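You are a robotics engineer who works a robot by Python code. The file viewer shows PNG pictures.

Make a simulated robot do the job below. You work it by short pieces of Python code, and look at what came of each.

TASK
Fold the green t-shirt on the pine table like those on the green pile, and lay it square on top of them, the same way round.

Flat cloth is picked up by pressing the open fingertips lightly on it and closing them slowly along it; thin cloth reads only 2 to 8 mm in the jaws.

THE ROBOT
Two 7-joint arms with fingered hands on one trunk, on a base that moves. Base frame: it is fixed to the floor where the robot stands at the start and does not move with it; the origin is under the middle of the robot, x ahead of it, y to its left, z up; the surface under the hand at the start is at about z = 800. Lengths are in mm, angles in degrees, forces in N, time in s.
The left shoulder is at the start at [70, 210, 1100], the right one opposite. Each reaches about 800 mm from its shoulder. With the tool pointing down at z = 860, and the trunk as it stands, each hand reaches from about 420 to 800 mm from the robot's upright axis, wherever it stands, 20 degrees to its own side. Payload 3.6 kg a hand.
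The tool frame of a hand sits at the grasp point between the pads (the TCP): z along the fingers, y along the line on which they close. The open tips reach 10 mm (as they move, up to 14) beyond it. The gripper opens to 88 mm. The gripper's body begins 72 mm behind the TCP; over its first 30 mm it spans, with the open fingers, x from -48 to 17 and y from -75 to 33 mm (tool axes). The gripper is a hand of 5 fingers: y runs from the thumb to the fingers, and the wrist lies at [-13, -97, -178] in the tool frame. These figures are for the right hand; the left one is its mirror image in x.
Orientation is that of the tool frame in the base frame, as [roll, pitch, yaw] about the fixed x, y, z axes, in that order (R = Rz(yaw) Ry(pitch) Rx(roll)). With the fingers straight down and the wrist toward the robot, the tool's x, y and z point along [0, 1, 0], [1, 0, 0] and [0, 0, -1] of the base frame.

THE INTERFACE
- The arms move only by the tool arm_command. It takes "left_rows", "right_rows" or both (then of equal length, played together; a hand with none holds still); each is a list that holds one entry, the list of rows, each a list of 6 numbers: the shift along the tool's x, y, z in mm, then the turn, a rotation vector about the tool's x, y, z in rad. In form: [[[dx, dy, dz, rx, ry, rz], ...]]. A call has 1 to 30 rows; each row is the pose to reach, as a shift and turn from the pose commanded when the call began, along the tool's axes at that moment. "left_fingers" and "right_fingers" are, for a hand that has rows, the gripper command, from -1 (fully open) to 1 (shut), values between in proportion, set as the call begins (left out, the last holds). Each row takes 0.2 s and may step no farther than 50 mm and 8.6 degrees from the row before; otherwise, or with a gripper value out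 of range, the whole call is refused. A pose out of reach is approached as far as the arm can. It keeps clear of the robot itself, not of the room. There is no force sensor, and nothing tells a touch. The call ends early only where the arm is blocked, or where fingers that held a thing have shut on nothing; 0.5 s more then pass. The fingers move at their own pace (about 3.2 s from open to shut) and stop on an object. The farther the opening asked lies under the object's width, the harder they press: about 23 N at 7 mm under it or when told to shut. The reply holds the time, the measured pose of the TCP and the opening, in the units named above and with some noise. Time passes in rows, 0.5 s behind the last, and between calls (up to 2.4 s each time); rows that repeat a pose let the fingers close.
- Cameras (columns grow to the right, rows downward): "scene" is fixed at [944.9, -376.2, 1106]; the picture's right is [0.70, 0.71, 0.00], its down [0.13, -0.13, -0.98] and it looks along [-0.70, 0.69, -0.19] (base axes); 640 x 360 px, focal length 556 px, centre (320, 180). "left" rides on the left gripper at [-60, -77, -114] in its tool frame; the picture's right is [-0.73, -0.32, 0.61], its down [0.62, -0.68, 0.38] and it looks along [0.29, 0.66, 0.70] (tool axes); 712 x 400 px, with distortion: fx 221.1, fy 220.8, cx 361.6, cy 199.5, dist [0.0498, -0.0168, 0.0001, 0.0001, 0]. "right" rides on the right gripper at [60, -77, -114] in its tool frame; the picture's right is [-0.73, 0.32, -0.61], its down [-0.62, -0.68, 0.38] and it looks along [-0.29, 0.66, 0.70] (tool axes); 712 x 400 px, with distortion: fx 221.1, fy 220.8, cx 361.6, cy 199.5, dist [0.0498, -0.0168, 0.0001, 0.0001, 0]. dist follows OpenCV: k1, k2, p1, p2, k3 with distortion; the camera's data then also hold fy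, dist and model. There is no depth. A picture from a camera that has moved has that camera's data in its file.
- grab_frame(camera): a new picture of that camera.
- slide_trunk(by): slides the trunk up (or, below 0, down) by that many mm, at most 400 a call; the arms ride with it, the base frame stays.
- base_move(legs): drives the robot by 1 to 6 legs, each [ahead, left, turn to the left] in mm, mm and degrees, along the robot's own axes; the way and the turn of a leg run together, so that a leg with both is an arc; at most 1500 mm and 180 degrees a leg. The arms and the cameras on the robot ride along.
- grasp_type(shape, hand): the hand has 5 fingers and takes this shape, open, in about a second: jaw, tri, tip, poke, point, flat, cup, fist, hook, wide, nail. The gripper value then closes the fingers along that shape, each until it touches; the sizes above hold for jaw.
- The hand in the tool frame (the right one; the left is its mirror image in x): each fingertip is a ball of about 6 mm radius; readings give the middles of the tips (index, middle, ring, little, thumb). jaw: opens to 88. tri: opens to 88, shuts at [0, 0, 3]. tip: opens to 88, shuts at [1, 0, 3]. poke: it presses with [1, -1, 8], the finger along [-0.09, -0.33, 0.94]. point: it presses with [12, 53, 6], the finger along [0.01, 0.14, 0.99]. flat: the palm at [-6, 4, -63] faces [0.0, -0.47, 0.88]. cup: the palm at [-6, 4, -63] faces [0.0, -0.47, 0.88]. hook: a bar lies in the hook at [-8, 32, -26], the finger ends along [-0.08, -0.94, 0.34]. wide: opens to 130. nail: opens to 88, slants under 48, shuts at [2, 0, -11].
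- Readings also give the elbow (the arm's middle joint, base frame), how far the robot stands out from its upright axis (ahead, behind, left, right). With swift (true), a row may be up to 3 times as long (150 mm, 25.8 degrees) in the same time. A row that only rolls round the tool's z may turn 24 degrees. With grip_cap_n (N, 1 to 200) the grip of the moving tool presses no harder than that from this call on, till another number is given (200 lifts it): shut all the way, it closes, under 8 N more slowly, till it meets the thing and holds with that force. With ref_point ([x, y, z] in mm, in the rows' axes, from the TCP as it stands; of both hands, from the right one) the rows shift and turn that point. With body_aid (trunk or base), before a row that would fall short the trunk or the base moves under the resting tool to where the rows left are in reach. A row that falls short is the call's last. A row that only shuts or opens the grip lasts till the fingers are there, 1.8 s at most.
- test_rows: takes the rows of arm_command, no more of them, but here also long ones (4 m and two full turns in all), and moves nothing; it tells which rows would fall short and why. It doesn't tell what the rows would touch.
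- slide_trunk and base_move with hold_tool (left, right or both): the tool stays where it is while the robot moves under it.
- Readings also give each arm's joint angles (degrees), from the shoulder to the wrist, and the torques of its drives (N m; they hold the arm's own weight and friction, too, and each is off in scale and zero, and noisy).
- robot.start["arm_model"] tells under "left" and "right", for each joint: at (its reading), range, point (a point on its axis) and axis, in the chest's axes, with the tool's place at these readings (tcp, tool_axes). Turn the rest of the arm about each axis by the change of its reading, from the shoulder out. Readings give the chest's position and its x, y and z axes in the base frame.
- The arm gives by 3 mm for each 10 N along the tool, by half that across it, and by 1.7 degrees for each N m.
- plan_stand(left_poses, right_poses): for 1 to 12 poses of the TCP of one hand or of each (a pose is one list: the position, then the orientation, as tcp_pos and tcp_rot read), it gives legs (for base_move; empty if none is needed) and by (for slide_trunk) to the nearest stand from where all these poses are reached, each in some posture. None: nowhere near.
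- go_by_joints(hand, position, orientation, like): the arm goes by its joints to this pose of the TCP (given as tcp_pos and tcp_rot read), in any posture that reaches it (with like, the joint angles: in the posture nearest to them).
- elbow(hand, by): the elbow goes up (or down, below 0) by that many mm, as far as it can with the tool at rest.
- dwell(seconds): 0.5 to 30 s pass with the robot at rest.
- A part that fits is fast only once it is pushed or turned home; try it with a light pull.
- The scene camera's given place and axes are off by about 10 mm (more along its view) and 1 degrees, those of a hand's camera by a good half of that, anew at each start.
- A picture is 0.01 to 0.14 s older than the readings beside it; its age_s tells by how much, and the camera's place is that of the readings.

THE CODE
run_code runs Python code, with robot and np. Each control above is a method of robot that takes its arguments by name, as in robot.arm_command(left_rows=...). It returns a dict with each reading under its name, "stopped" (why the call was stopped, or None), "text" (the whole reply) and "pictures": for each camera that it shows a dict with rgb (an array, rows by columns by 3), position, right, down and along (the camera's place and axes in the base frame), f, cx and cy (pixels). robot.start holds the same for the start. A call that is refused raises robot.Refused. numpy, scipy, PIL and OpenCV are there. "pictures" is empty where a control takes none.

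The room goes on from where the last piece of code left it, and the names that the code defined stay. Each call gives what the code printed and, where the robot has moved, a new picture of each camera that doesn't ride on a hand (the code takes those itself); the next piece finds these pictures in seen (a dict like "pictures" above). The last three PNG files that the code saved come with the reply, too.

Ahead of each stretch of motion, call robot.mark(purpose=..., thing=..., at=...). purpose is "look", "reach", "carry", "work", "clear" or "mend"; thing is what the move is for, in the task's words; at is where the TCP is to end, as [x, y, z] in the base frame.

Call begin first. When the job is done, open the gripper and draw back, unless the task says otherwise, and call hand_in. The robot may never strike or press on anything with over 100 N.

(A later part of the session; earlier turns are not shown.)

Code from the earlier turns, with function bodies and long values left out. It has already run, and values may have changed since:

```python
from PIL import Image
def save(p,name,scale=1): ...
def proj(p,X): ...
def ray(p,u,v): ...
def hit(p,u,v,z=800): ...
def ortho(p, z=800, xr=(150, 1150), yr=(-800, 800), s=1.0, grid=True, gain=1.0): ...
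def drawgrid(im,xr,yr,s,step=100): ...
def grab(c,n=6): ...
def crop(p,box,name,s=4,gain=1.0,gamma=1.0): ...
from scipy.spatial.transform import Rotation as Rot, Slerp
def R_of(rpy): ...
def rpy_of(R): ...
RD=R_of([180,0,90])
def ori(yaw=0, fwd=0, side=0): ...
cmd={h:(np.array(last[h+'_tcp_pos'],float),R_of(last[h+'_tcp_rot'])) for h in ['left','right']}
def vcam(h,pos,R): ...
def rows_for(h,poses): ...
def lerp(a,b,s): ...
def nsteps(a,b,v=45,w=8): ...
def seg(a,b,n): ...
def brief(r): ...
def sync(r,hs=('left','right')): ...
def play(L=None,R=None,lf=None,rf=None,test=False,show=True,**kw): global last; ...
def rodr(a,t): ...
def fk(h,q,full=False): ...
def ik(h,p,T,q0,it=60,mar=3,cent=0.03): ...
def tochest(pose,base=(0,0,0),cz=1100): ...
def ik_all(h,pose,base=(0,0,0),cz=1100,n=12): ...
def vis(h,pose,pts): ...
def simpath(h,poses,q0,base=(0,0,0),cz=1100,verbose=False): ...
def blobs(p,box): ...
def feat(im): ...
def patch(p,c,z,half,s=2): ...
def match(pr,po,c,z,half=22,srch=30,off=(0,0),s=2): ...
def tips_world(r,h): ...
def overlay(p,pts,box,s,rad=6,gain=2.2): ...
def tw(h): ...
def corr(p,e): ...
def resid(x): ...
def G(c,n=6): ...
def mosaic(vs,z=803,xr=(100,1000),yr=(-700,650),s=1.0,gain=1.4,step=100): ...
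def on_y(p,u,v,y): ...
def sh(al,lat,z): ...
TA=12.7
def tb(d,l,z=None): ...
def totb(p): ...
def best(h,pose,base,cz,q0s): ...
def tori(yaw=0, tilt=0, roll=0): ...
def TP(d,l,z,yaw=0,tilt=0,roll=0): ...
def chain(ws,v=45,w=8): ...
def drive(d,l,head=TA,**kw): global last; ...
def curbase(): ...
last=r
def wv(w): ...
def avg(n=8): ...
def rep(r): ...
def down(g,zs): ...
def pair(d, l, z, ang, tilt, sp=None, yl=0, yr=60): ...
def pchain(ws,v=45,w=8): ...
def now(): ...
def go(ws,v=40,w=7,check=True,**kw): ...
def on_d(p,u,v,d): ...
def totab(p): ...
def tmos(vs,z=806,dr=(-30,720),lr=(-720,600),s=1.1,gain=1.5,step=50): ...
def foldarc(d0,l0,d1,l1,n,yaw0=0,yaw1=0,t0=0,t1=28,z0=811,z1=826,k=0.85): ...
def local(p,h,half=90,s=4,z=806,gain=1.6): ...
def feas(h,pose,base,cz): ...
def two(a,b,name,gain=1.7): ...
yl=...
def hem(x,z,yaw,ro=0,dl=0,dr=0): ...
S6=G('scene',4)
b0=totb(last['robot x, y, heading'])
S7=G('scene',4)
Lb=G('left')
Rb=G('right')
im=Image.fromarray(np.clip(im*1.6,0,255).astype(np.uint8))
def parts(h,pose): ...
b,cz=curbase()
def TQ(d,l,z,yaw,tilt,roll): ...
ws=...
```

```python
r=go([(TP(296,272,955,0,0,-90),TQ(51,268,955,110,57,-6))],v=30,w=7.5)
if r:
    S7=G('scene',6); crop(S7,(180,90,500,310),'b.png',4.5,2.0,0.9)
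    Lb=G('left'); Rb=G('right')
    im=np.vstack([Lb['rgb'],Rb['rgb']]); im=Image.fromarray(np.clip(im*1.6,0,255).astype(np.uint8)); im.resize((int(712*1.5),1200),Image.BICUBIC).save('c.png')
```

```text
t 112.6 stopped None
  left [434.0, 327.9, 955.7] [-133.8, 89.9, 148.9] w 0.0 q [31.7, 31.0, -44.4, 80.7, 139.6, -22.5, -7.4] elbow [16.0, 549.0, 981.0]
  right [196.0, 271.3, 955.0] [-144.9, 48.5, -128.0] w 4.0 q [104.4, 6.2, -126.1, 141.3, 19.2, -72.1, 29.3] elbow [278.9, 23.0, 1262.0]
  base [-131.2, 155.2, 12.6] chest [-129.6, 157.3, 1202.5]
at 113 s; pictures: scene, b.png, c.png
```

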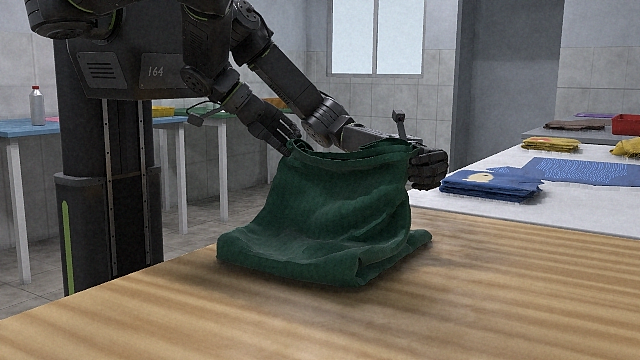

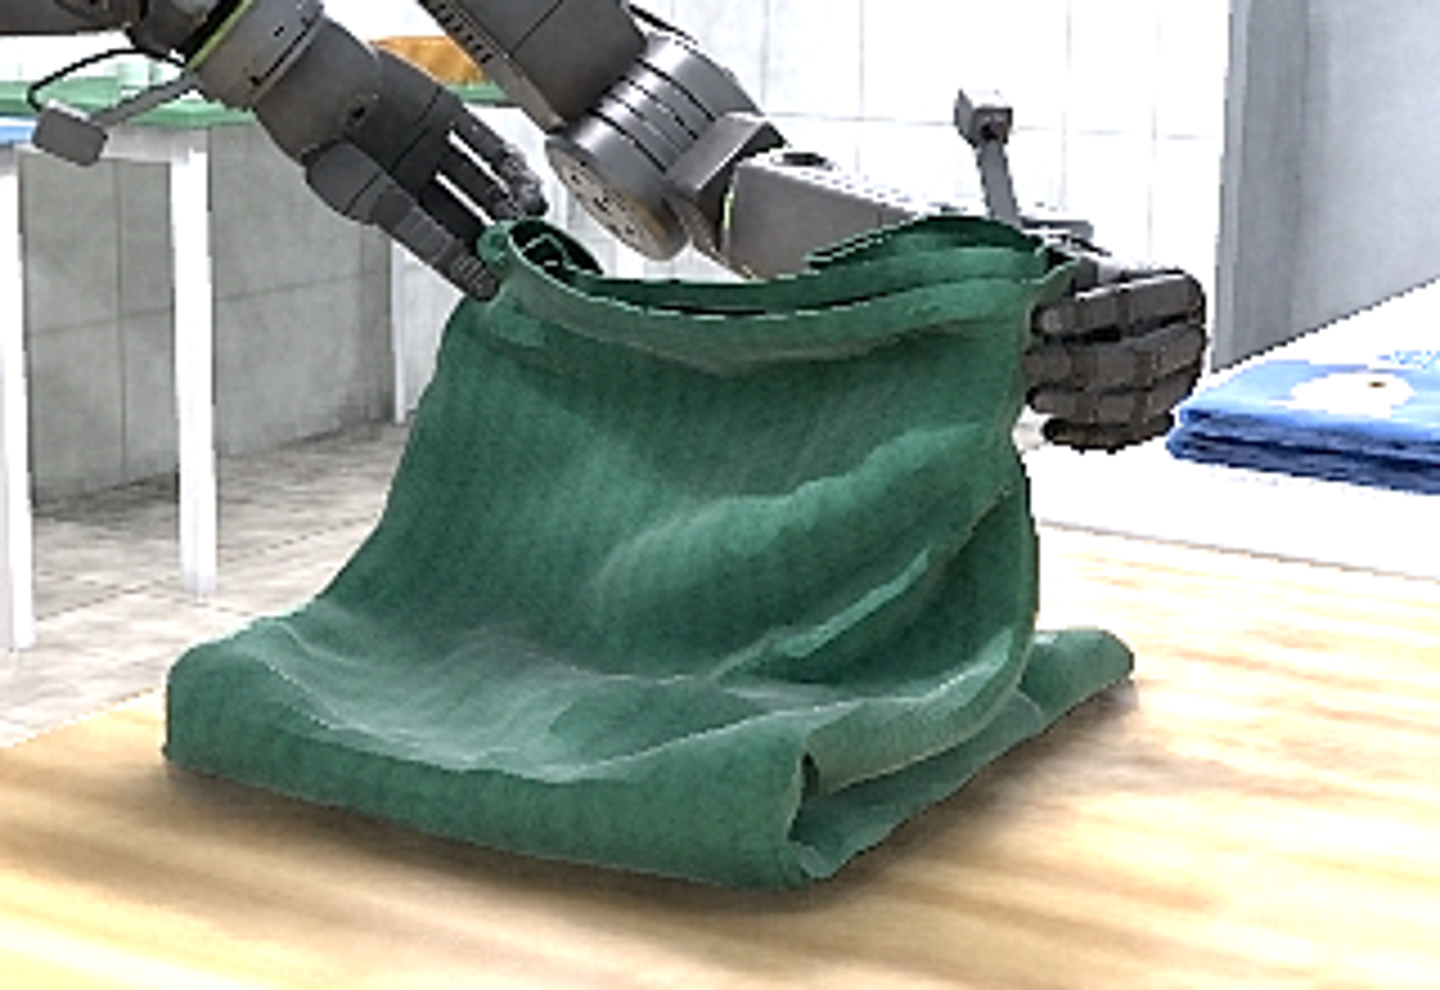

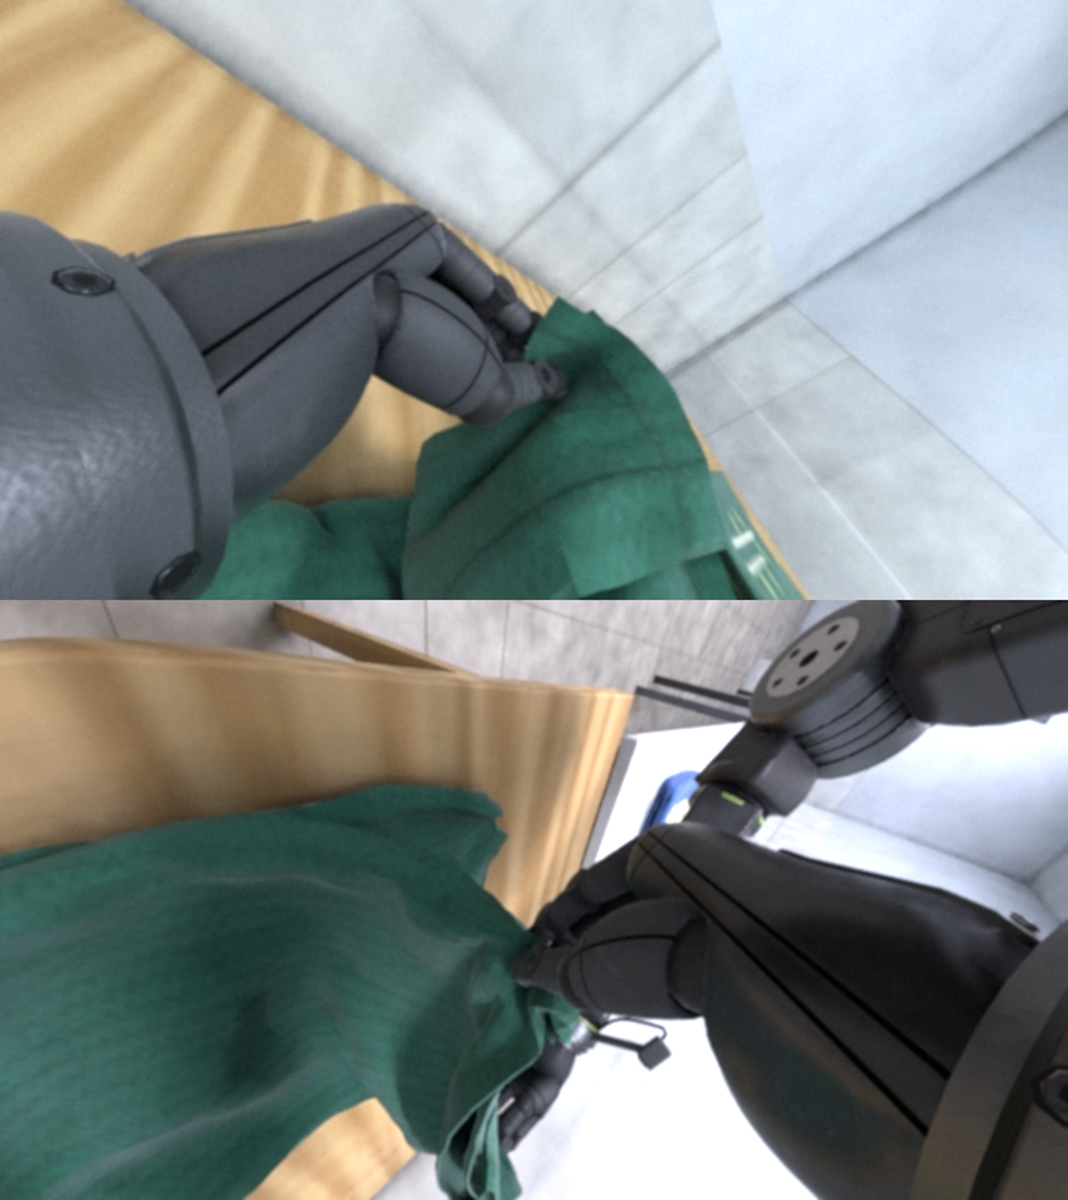

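```python
r=go([(TP(298,305,922,0,0,-90),TQ(49,303,922,110,55,-10)),(TP(299,338,880,0,0,-92),TQ(48,337,876,110,55,-14))],v=22,w=7.5)
if r:
    S7=G('scene',6); crop(S7,(180,120,500,310),'b.png',4.5,2.0,0.9)
    Lb=G('left'); Rb=G('right')
    im=np.vstack([Lb['rgb'],Rb['rgb']]); im=Image.fromarray(np.clip(im*1.6,0,255).astype(np.uint8)); im.resize((int(712*1.5),1200),Image.BICUBIC).save('c.png')
    Image.fromarray(tmos([S7],z=803,dr=(-30,420),lr=(-50,550),s=2.0,step=20)).save('a.png')
```

```text
t 114.4 stopped None
  left [422.1, 392.9, 880.6] [0.0, 88.1, -77.5] w 0.0 q [26.3, 23.8, -29.4, 59.2, 140.1, -44.9, -20.7] elbow [11.0, 517.0, 958.0]
  right [177.7, 338.9, 876.6] [-137.9, 41.6, -123.5] w 4.0 q [83.6, -4.7, -120.9, 119.3, 24.8, -76.1, 12.7] elbow [264.0, 81.0, 1155.0]
  base [-131.2, 155.2, 12.6] chest [-129.7, 157.9, 1203.4]
at 115 s; pictures: scene, b.png, c.png, a.png
```

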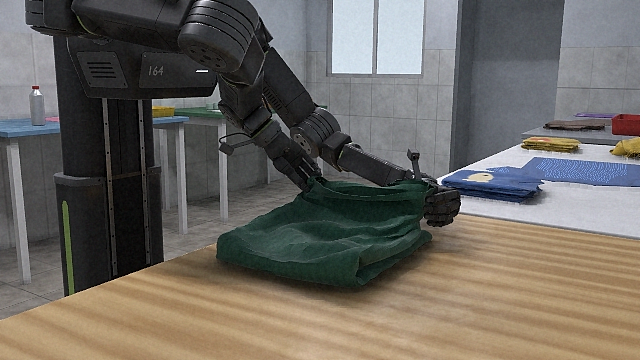

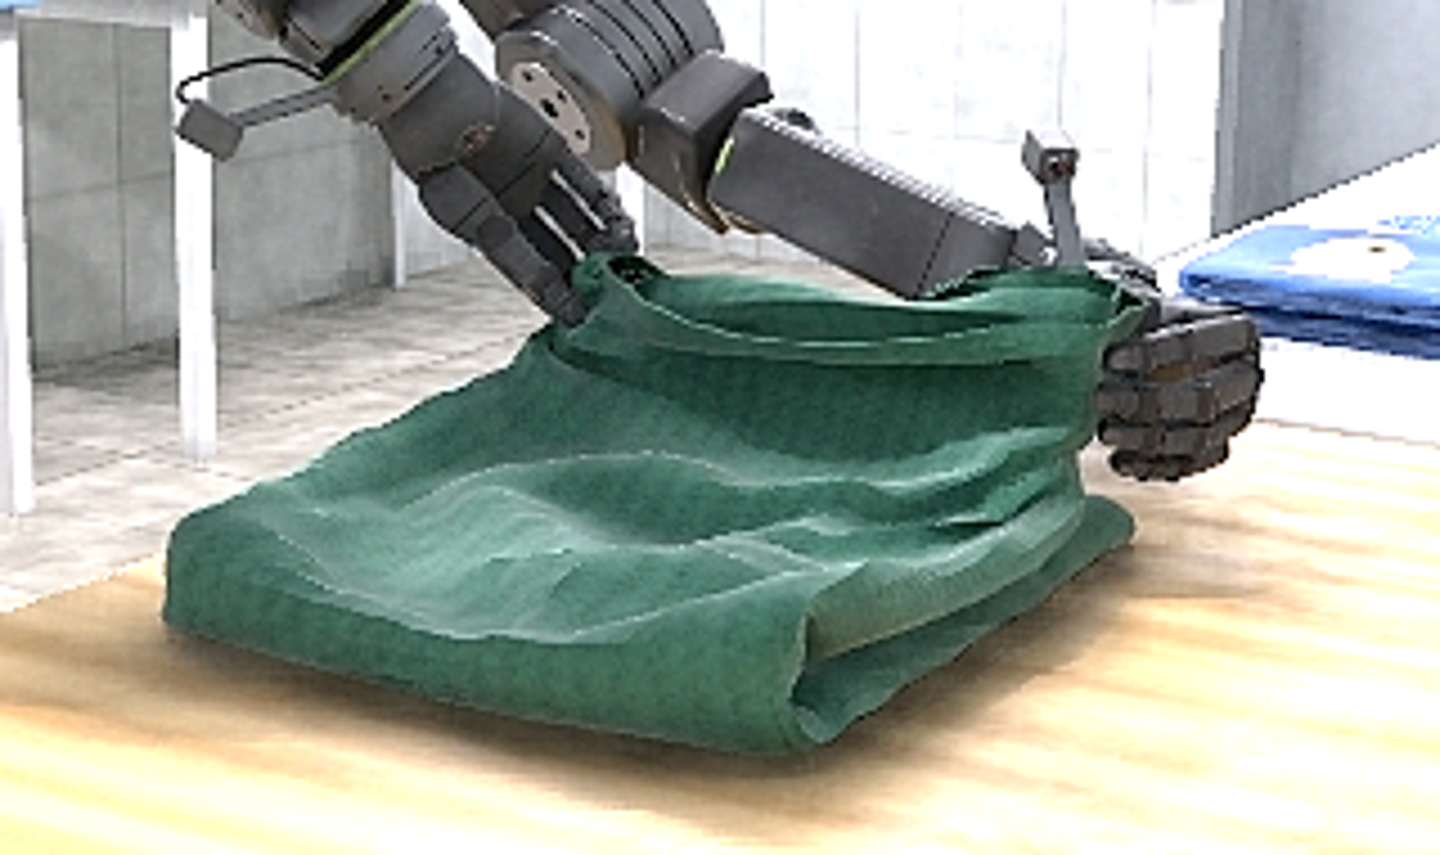

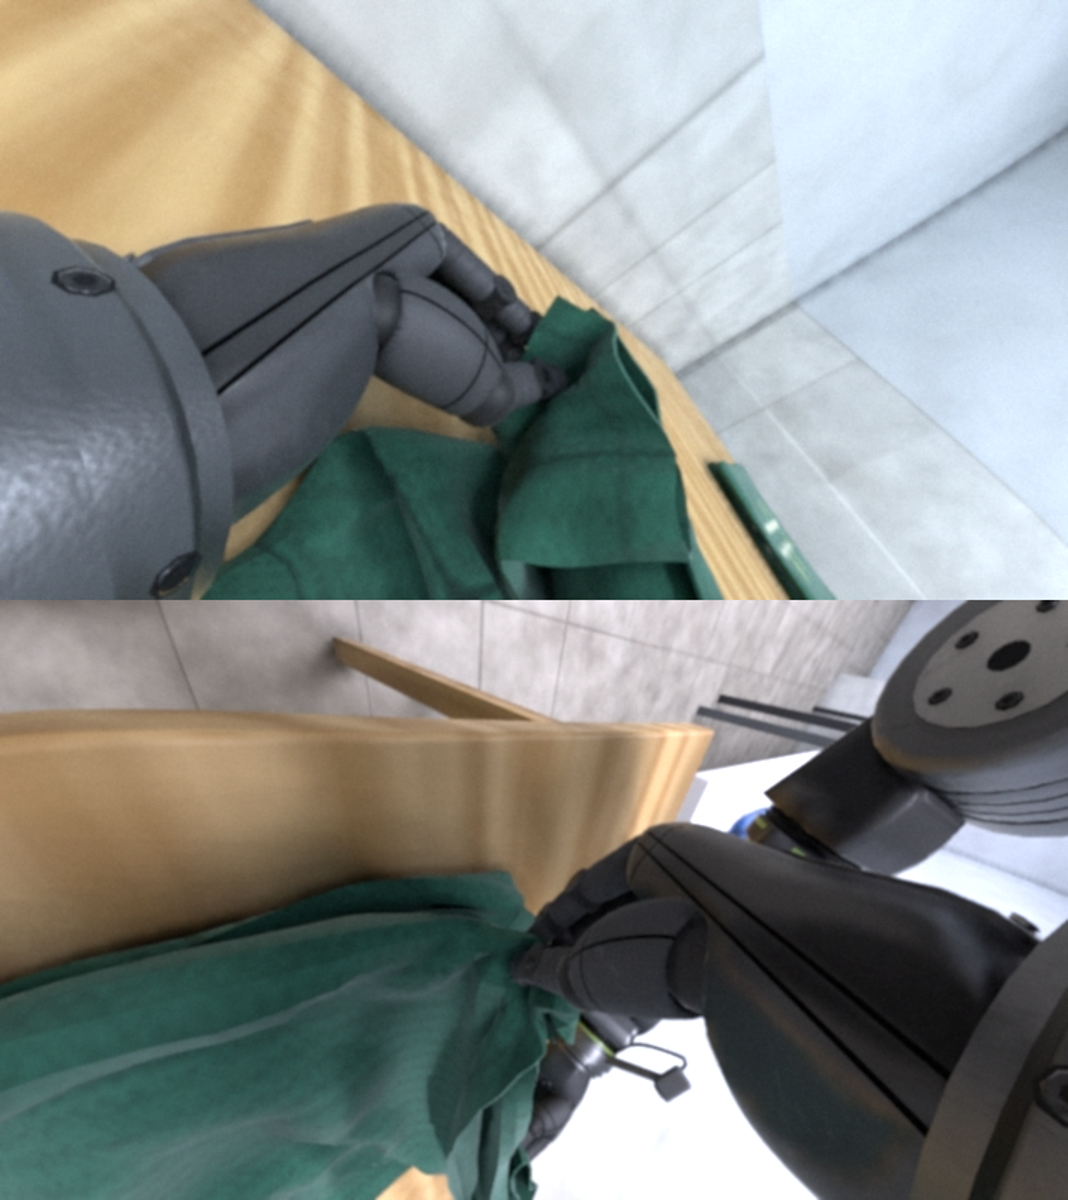

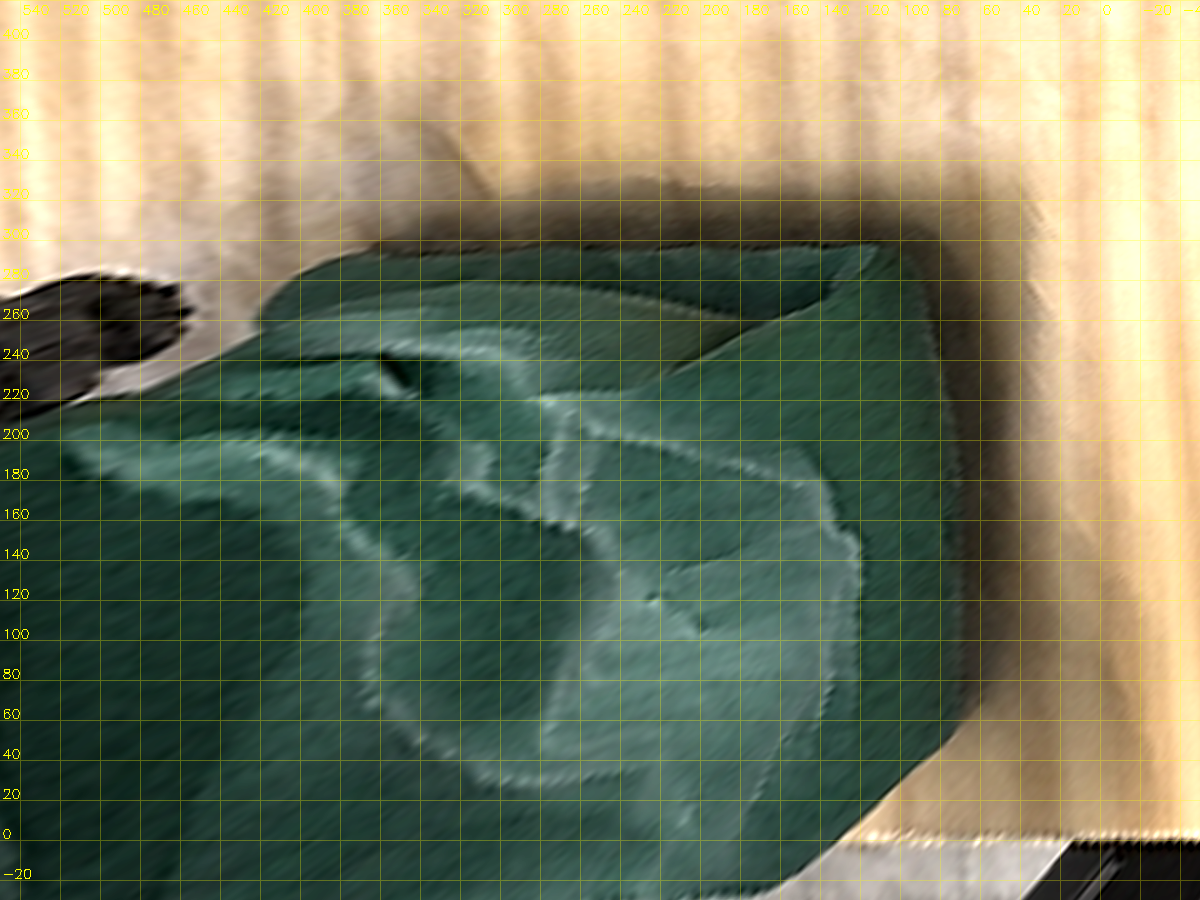

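```python
robot.mark(purpose='clear',thing='green t-shirt',at=[float(v) for v in tb(5,360,930).round()])
Lw=[TP(d,l,z,0,0,ro) for d,l,z,ro in [(300,340,876,-93),(302,342,873,-94),(304,345,872,-94),(306,350,872,-94),(309,360,872,-94),(313,378,874,-93),(317,402,880,-91),(320,426,895,-87),(320,440,925,-80)]]
Rw=[TQ(d,l,z,yw,tl_,ro) for d,l,z,yw,tl_,ro in [(48,340,870,110,55,-16),(48,343,865,110,55,-17),(47,346,862,110,55,-18),(45,351,861,110,55,-18),(40,357,863,110,55,-18),(30,363,869,110,53,-17),(18,366,882,109,49,-14),(12,362,902,106,43,-10),(12,350,928,102,37,-6)]]
t=play(L=Lw,R=Rw,test=True)
if 'every row' in t['text']:
    r=play(L=Lw,R=Rw,lf=wv(44),rf=wv(44))
    S7=G('scene',6); crop(S7,(180,120,500,310),'b.png',4.5,2.0,0.9)
    Lb=G('left'); Rb=G('right')
    im=np.vstack([Lb['rgb'],Rb['rgb']]); im=Image.fromarray(np.clip(im*1.6,0,255).astype(np.uint8)); im.resize((int(712*1.5),1200),Image.BICUBIC).save('c.png')
```

```text
every row is in reach
left fingertips at the last pose, as now bent (base frame): [[419.0, 494.0, 930.0], [418.0, 497.0, 917.0], [419.0, 501.0, 903.0], [417.0, 513.0, 892.0], [406.0, 492.0, 925.0]]
right fingertips at the last pose, as now bent (base frame): [[133.0, 357.0, 921.0], [143.0, 359.0, 928.0], [153.0, 361.0, 939.0], [155.0, 368.0, 954.0], [138.0, 345.0, 926.0]]
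Traceback (most recent call last):
  File "code52", line 7, in <module>
    r=play(L=Lw,R=Rw,lf=wv(44),rf=wv(44))
  File "code5", line 35, in play
    r=robot.arm_command(**a,**kw); last=r
Refused: row 8 steps farther than a row can; nothing moved
at 115 s; pictures: scene
```

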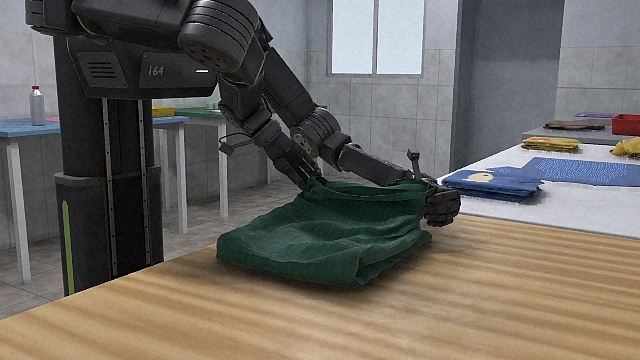

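```python
Rw=[TQ(d,l,z,yw,tl_,ro) for d,l,z,yw,tl_,ro in [(48,340,870,110,55,-16),(48,343,865,110,55,-17),(47,346,862,110,55,-18),(45,351,861,110,55,-18),(40,357,863,110,55,-18),(30,363,869,110,53,-17),(18,366,882,109,49,-15),(12,362,902,107,44,-12),(12,350,928,105,39,-9)]]
r=play(L=Lw,R=Rw,lf=wv(44),rf=wv(44))
S7=G('scene',6); crop(S7,(180,120,500,310),'b.png',4.5,2.0,0.9)
Lb=G('left'); Rb=G('right')
im=np.vstack([Lb['rgb'],Rb['rgb']]); im=Image.fromarray(np.clip(im*1.6,0,255).astype(np.uint8)); im.resize((int(712*1.5),1200),Image.BICUBIC).save('c.png')
```

```text
t 117.6 stopped None
  left [420.6, 497.8, 925.9] [-179.4, 79.8, 103.1] w 43.7 q [32.6, 36.8, -28.9, 61.3, 130.3, -49.3, -8.6] elbow [6.0, 579.0, 1003.0]
  right [140.1, 343.4, 928.4] [-157.9, 34.2, -142.4] w 44.5 q [82.1, 0.9, -106.3, 126.0, 36.4, -75.7, 15.5] elbow [273.0, 55.0, 1153.0]
  base [-131.2, 155.2, 12.6] chest [-129.6, 158.3, 1203.6]
at 118 s; pictures: scene, b.png, c.png
```

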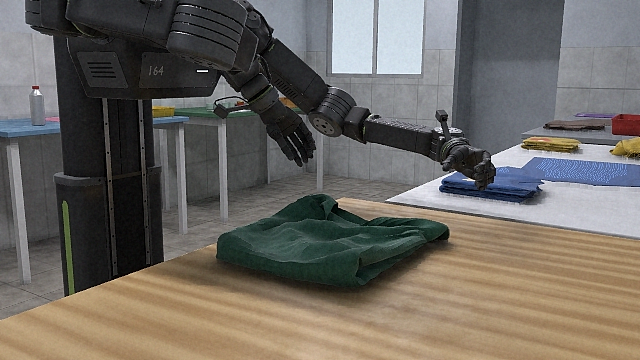

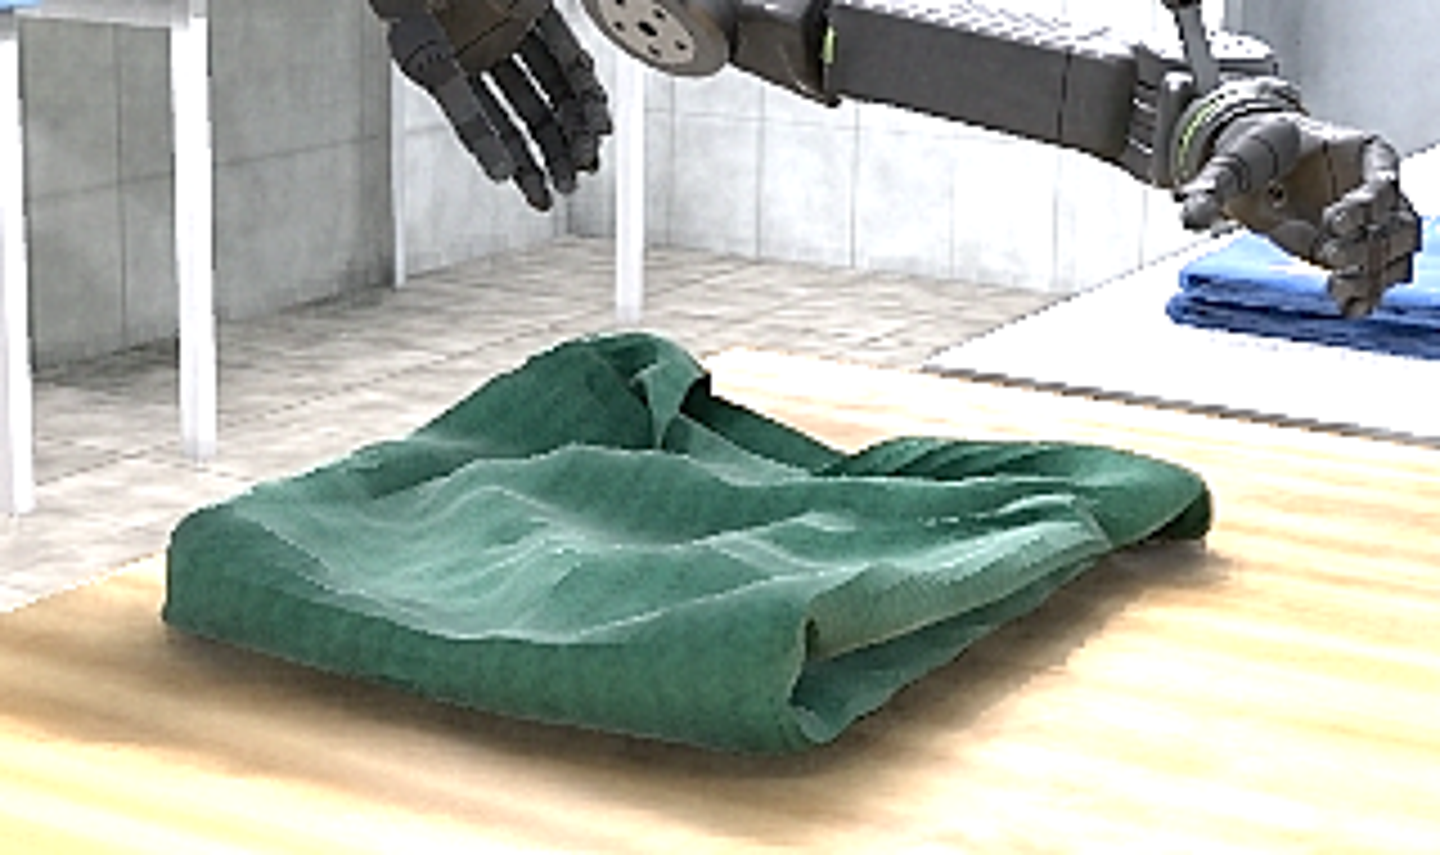

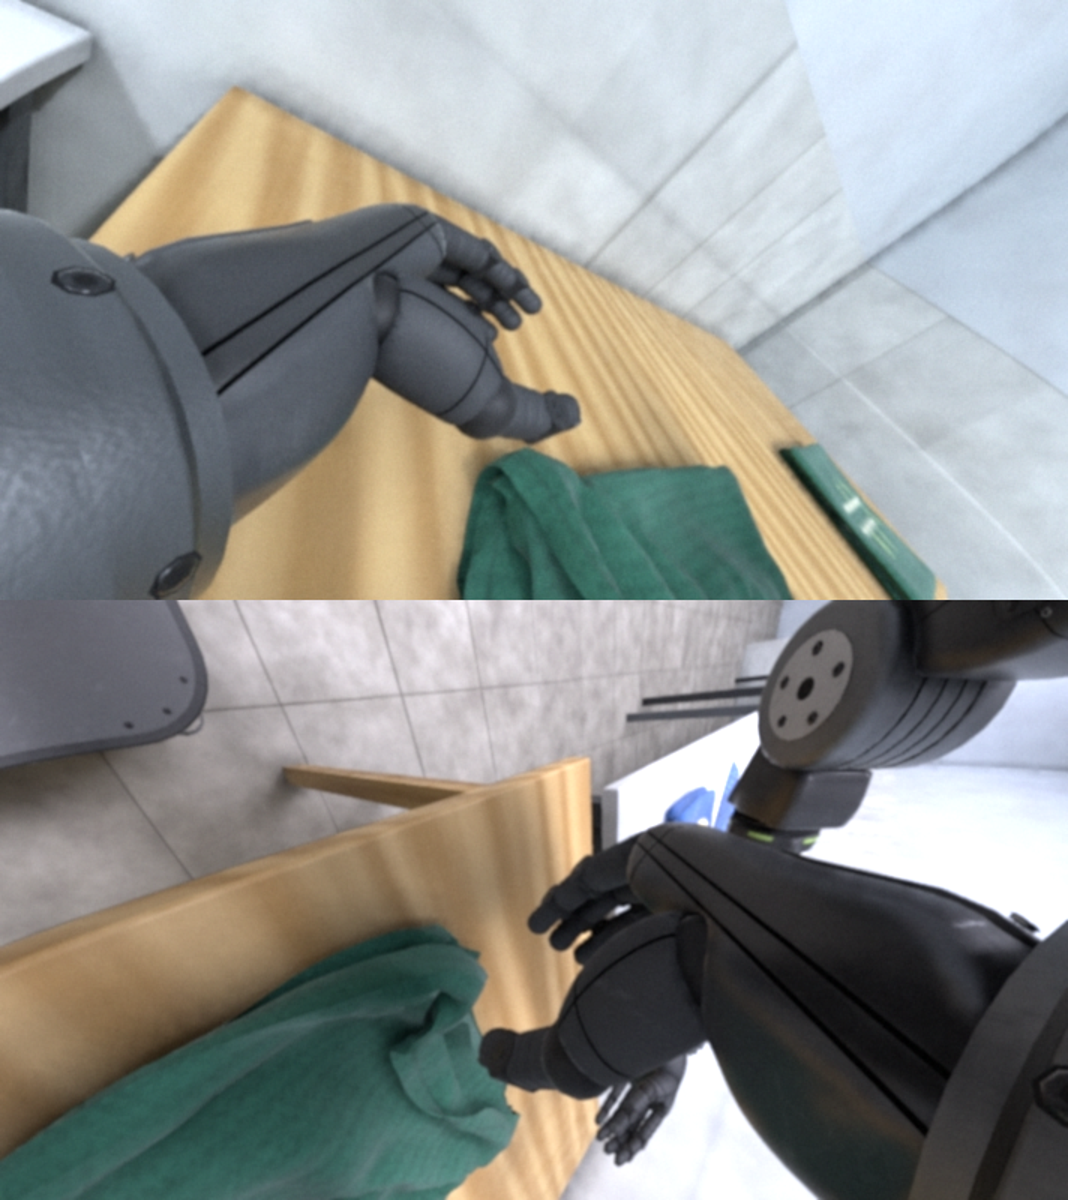

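```python
robot.mark(purpose='reach',thing='folded green t-shirt, folded edge',at=[float(v) for v in tb(88,78,812).round()])
drive(-294,90)
r=go([(TP(285,200,965,-40,0,-40),TP(60,130,960,95,15,-3)),(TP(258,75,925,-90),TP(86,40,930,90))],v=45,w=8.2,lf=wv(60),rf=wv(60))
if r:
    L9=G('left'); R9=G('right'); S7=G('scene')
    crop(L9,(0,0,712,400),'a.png',2,1.7); crop(R9,(0,0,712,400),'b.png',2,1.7)
    Image.fromarray(np.hstack([tmos([L9],z=818,dr=(0,360),lr=(0,200),s=2.2,step=20),tmos([R9],z=818,dr=(0,360),lr=(0,460),s=2.2,step=20)])).save('c.png')
```

```text
t 119.7 stopped None
  left [448.6, 369.1, 926.2] [-179.5, 79.8, 103.2] w 43.7 q [32.6, 36.7, -28.8, 61.3, 130.4, -49.3, -8.7] elbow [34.0, 450.0, 1003.0]
  right [168.9, 213.8, 928.3] [-157.9, 34.2, -142.1] w 44.5 q [82.0, 0.9, -106.3, 126.1, 36.4, -75.7, 15.5] elbow [302.0, -73.0, 1153.0]
  base [-104.1, 26.6, 12.8] chest [-100.1, 27.5, 1203.6]
  base in table frame [-295.7   93.9]
t 124.1 stopped None
  left [440.4, 130.9, 924.9] [-179.9, -0.2, 12.7] w 59.8 q [63.9, 16.8, -64.4, 71.6, 86.2, -70.2, -46.0] elbow [173.0, 370.0, 1082.0]
  right [279.6, 58.4, 929.6] [179.9, -0.1, -167.3] w 60.5 q [82.5, 48.4, -100.4, 122.7, 88.9, -43.7, -19.8] elbow [276.0, -318.0, 1169.0]
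  base [-104.1, 26.5, 12.8] chest [-99.3, 26.7, 1203.5]
at 124 s; pictures: scene, a.png, b.png, c.png
```

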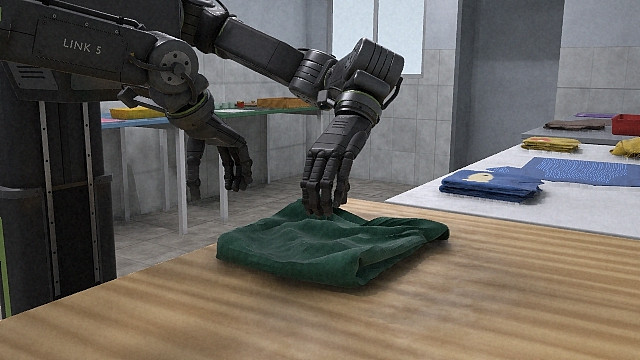

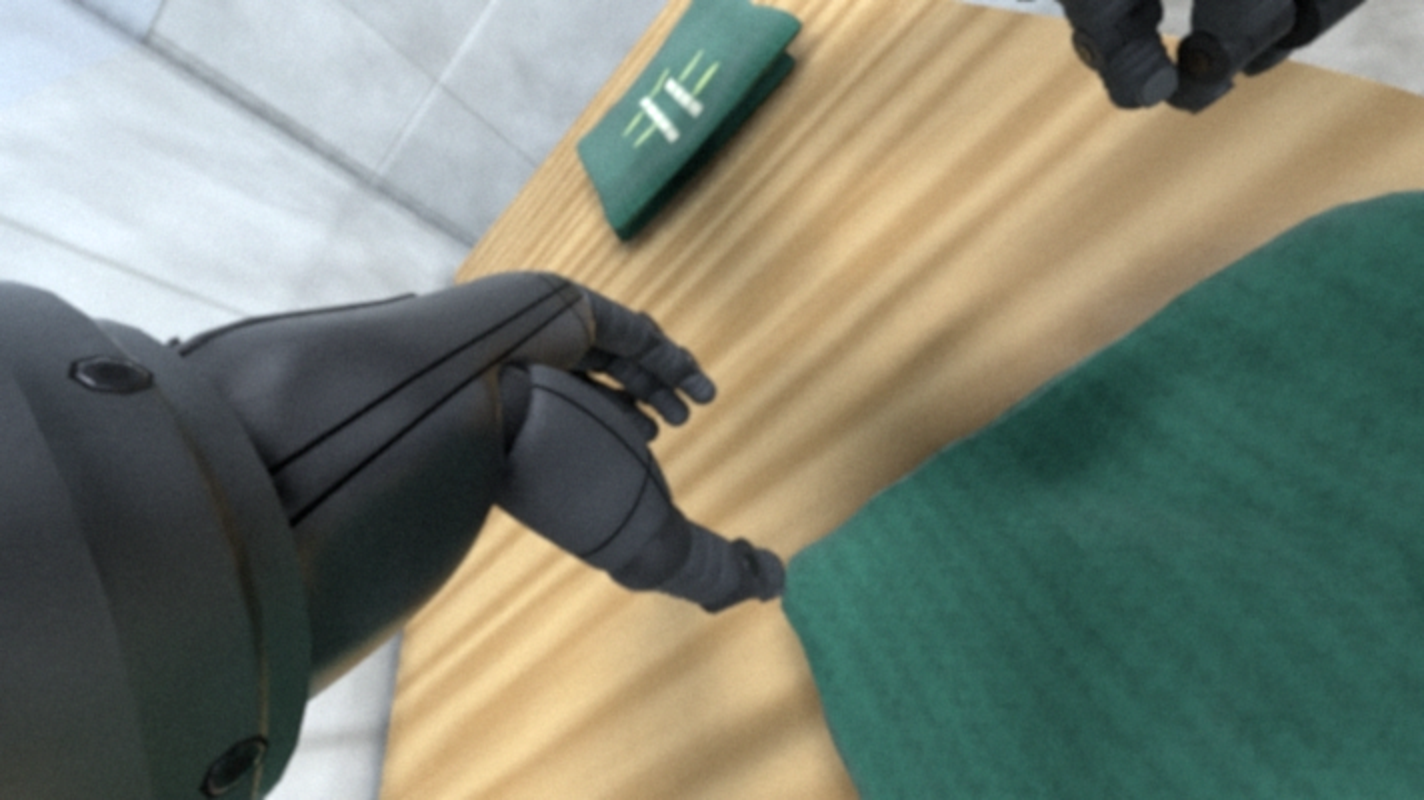

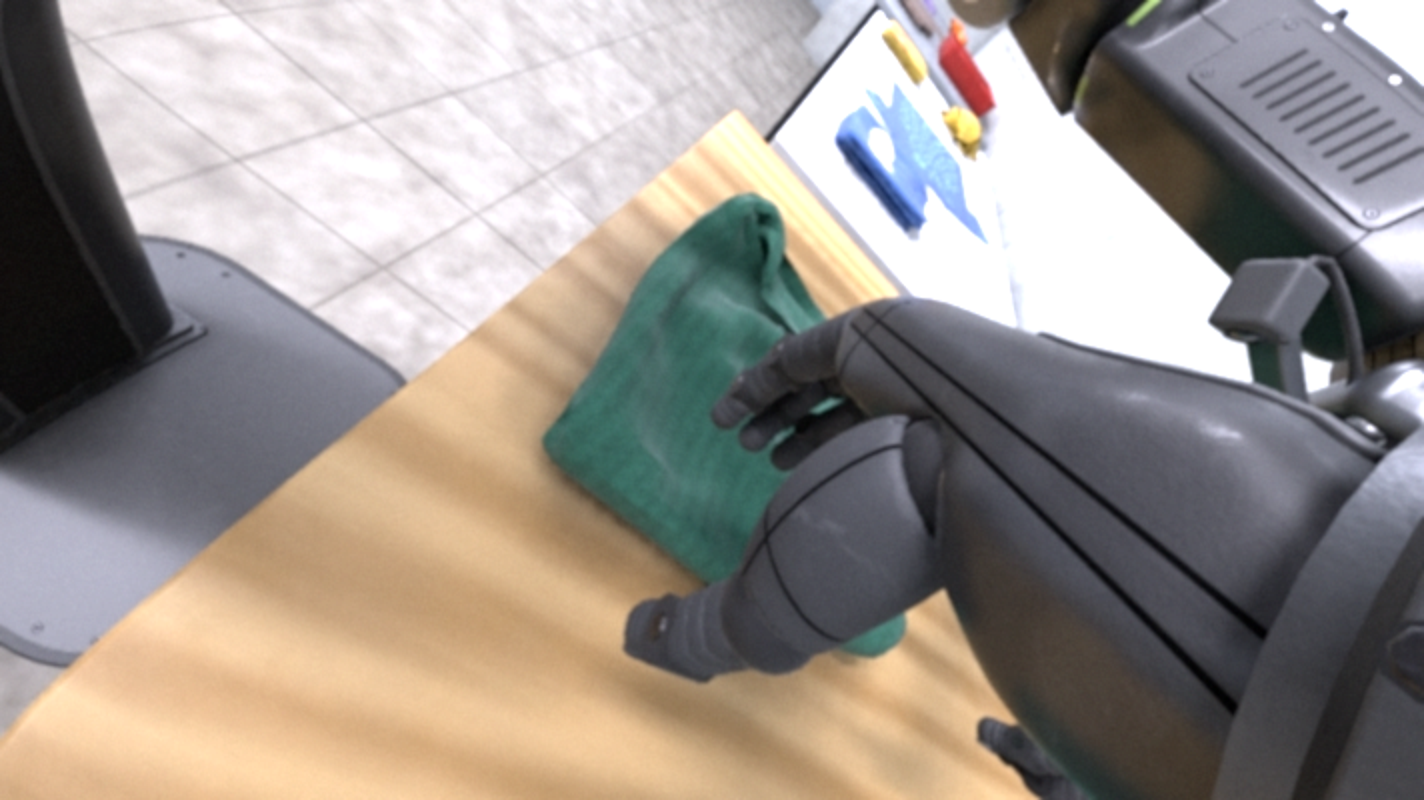

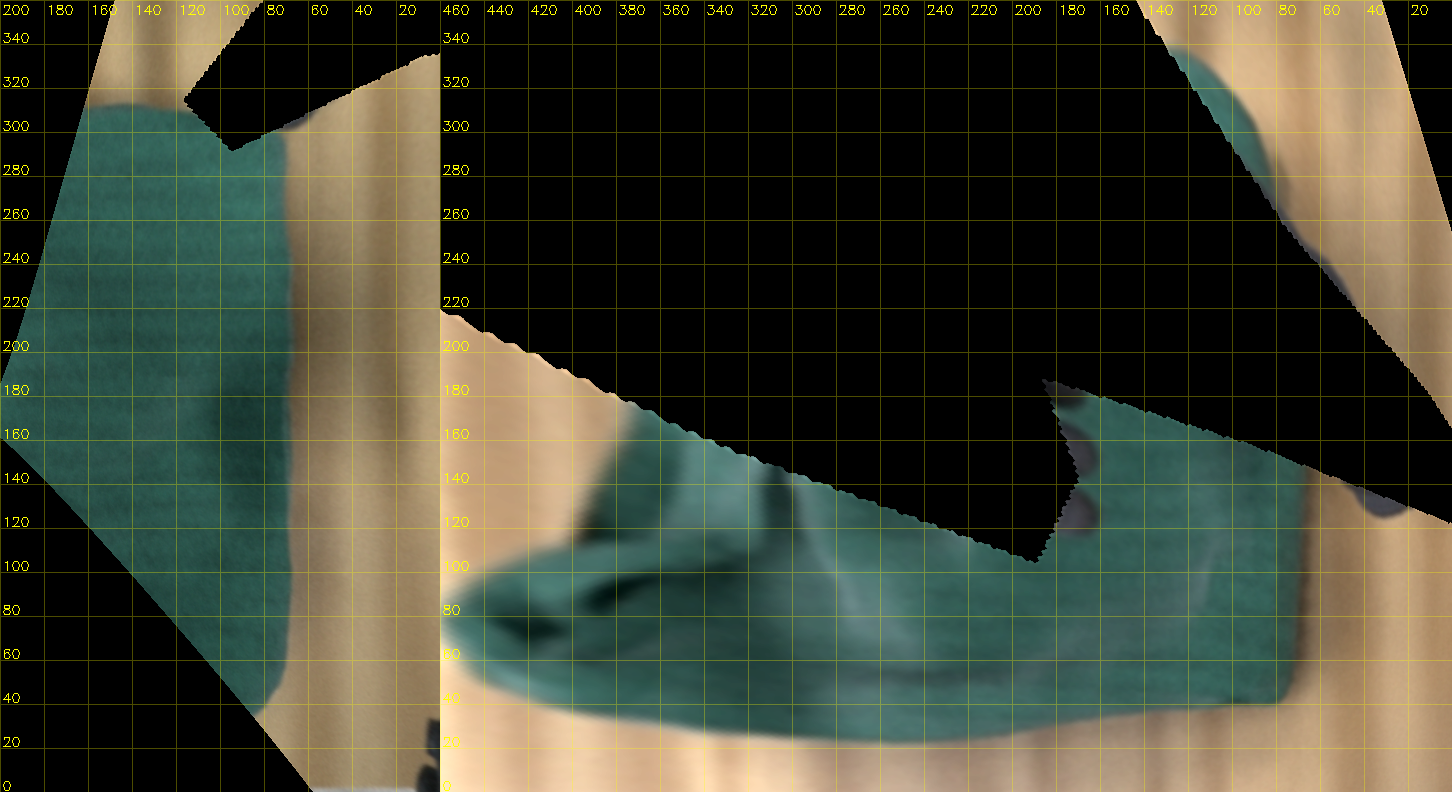

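```python
dR,dL,l0=85,253,81
zs=(890,860,838,822,813,809.5); ls=(62,74,80,81,81,81); lsL=(78,80,81,81,81,81)
r=play(L=[yl(dL,l,z,-90,-3*min(1,(i+1)/3)) for i,(z,l) in enumerate(zip(zs,lsL))],R=[yl(dR,l,z,90,5*min(1,(i+1)/3)) for i,(z,l) in enumerate(zip(zs,ls))],lf=wv(50),rf=wv(50),show=False); rep(r)
La=G('left'); Ra=G('right'); two(La,Ra,'a.png')
S7=G('scene',6); crop(S7,(180,150,500,310),'b.png',4.5,2.0,0.9)
```

```text
left err [-0.  -0.8  4. ] pos [434.0, 133.8, 813.5] w 49.9 tq [9.34, 1.31, 1.32, 0.23, -0.34, -0.13, -0.05]
    tips [[-4.6, 29.8, 2.8], [8.8, 30.8, 2.9], [23.4, 32.4, 0.1], [35.9, 32.5, -10.2], [1.2, -32.9, 2.9]]
right err [-1.   1.2  3.7] pos [269.1, 98.9, 813.2] w 50.0 tq [6.77, 1.23, 1.32, 1.19, -0.07, -0.68, -0.11]
    tips [[4.9, 31.4, 2.2], [-9.1, 29.8, 2.5], [-23.0, 31.0, 0.2], [-35.1, 30.2, -9.0], [0.6, -31.8, 2.8]]
at 126 s; pictures: scene, a.png, b.png
```

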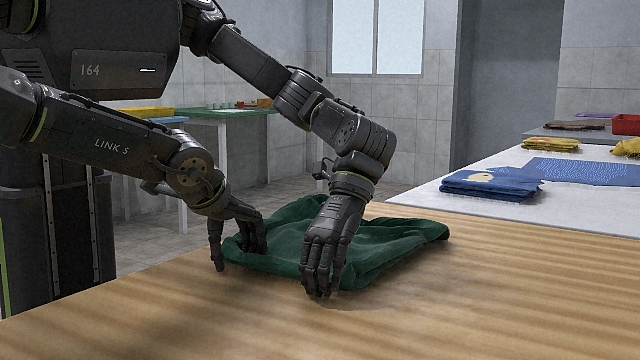

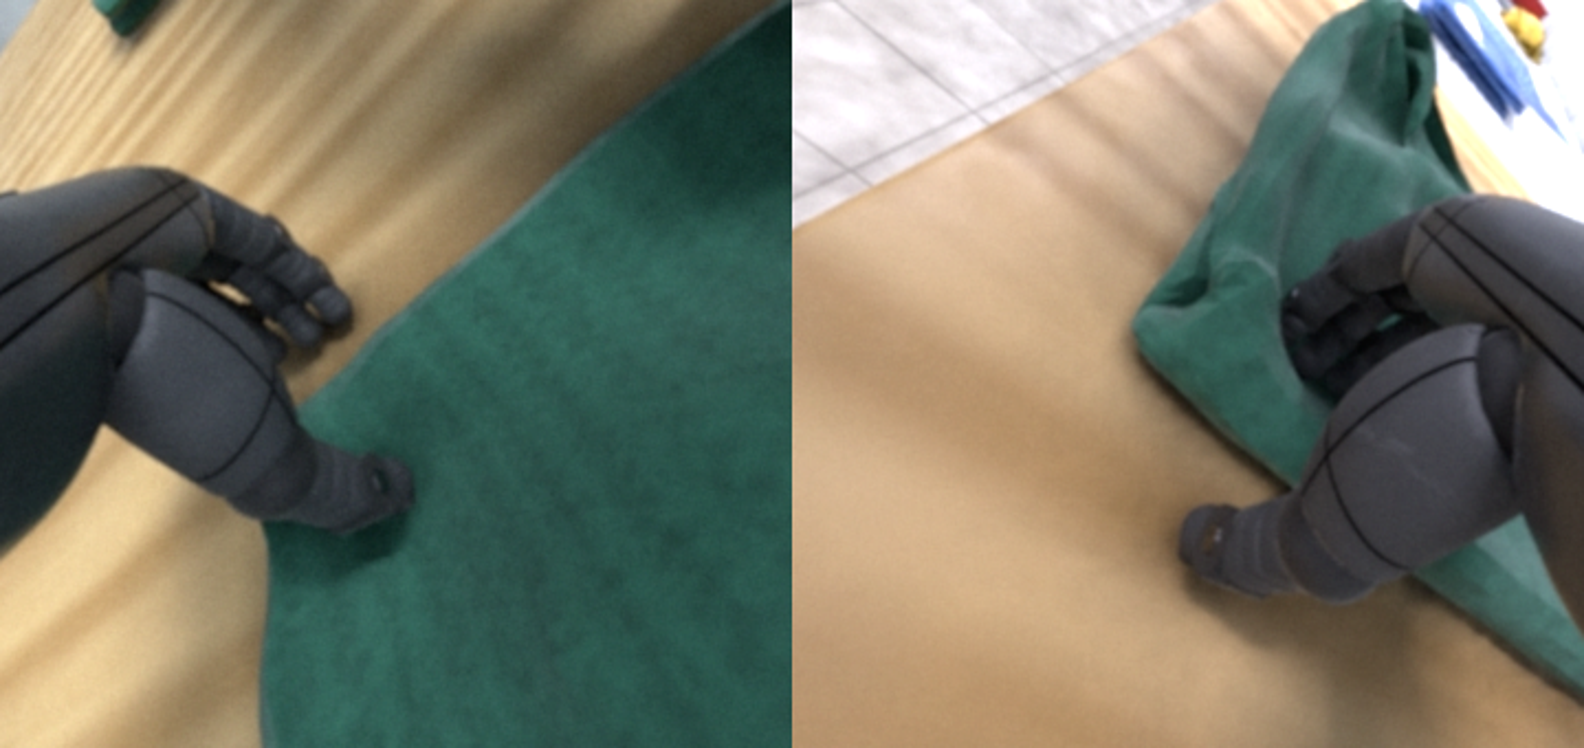

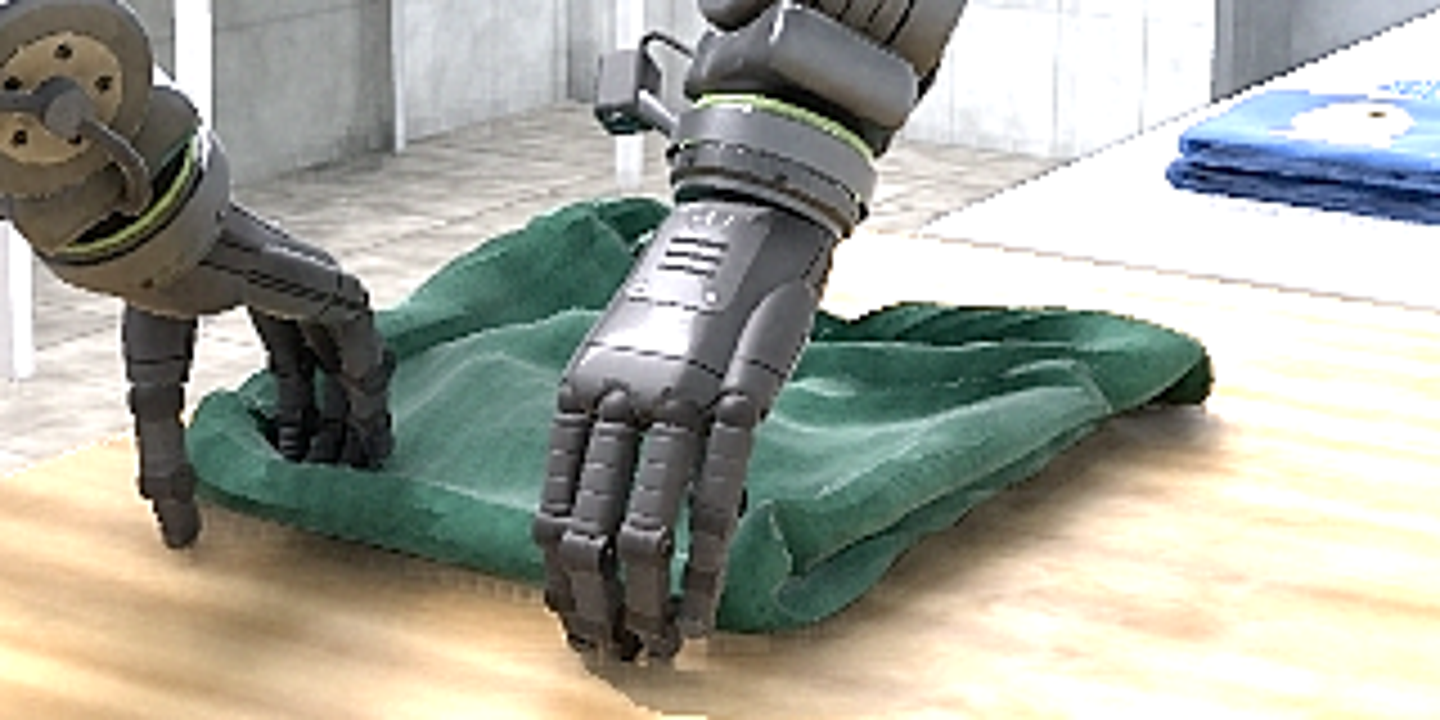

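```python
sh_=[0,0,1,2.5,4,5.5,7,8.5,10,11.5,13,14,14,14,14,14]
r=play(L=[yl(dL,l0+s,810,-90,-3) for s in sh_],R=[yl(dR,l0+s,810,90,5) for s in sh_],lf=1.0,rf=1.0,show=False); rep(r); print(r['time'])
La=G('left'); Ra=G('right'); two(La,Ra,'a.png')
robot.mark(purpose='carry',thing='folded green t-shirt, to the green pile',at=[float(v) for v in tb(103,-365,870).round()])
def pk(l,z,ro=0,dd=0,sp=0): return (TP(dL+dd+sp,l,z,-90,0,ro),TP(dR+dd-sp,l,z,90,0,ro))
ws=[pk(96,820,3),pk(99,835,2),pk(105,856,1),pk(114,882,0),pk(126,910,0)]
r=play(L=[w[0] for w in ws],R=[w[1] for w in ws],show=False); rep(r)
Lb=G('left'); Rb=G('right'); two(Lb,Rb,'b.png')
S7=G('scene',6); crop(S7,(180,120,500,310),'c.png',4.5,2.2,0.9)
```

```text
left err [-0.  -2.2  4.8] pos [430.9, 146.1, 814.8] w 0.0 tq [9.38, 2.88, 1.17, -1.0, -1.1, -0.22, -0.21]
    tips [[-5.0, -2.4, 2.5], [9.4, -2.1, 2.1], [22.3, -0.9, 1.0], [35.2, -0.6, -10.3], [-1.1, -17.0, 1.1]]
right err [-0.4 -0.1  4.2] pos [266.6, 111.3, 814.2] w 14.9 tq [7.51, -0.3, 1.93, 1.46, -0.07, -0.27, -0.04]
    tips [[5.4, 16.1, 3.1], [-9.6, 14.5, 2.0], [-22.7, 12.2, -0.9], [-36.1, 34.0, -10.4], [2.6, 0.6, -0.4]]
131.6
left err [-0.4  1.5 -0.2] pos [423.7, 180.0, 909.8] w 0.0 tq [15.1, 0.09, 5.41, 2.05, 0.32, 0.44, 0.0]
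    tips [[-5.2, -0.5, 2.1], [9.4, -2.1, 2.1], [23.0, -1.4, 0.1], [35.2, -0.6, -10.3], [-1.3, -15.7, 2.3]]
right err [-0.2  0.6  0. ] pos [260.0, 142.2, 910.0] w 14.8 tq [10.78, 0.28, 5.22, 2.04, 0.05, 0.41, -0.02]
    tips [[5.4, 16.1, 3.1], [-9.6, 14.5, 2.0], [-22.7, 12.2, -0.9], [-36.1, 34.0, -10.4], [2.6, 0.6, -0.4]]
at 134 s; pictures: scene, a.png, b.png, c.png
```

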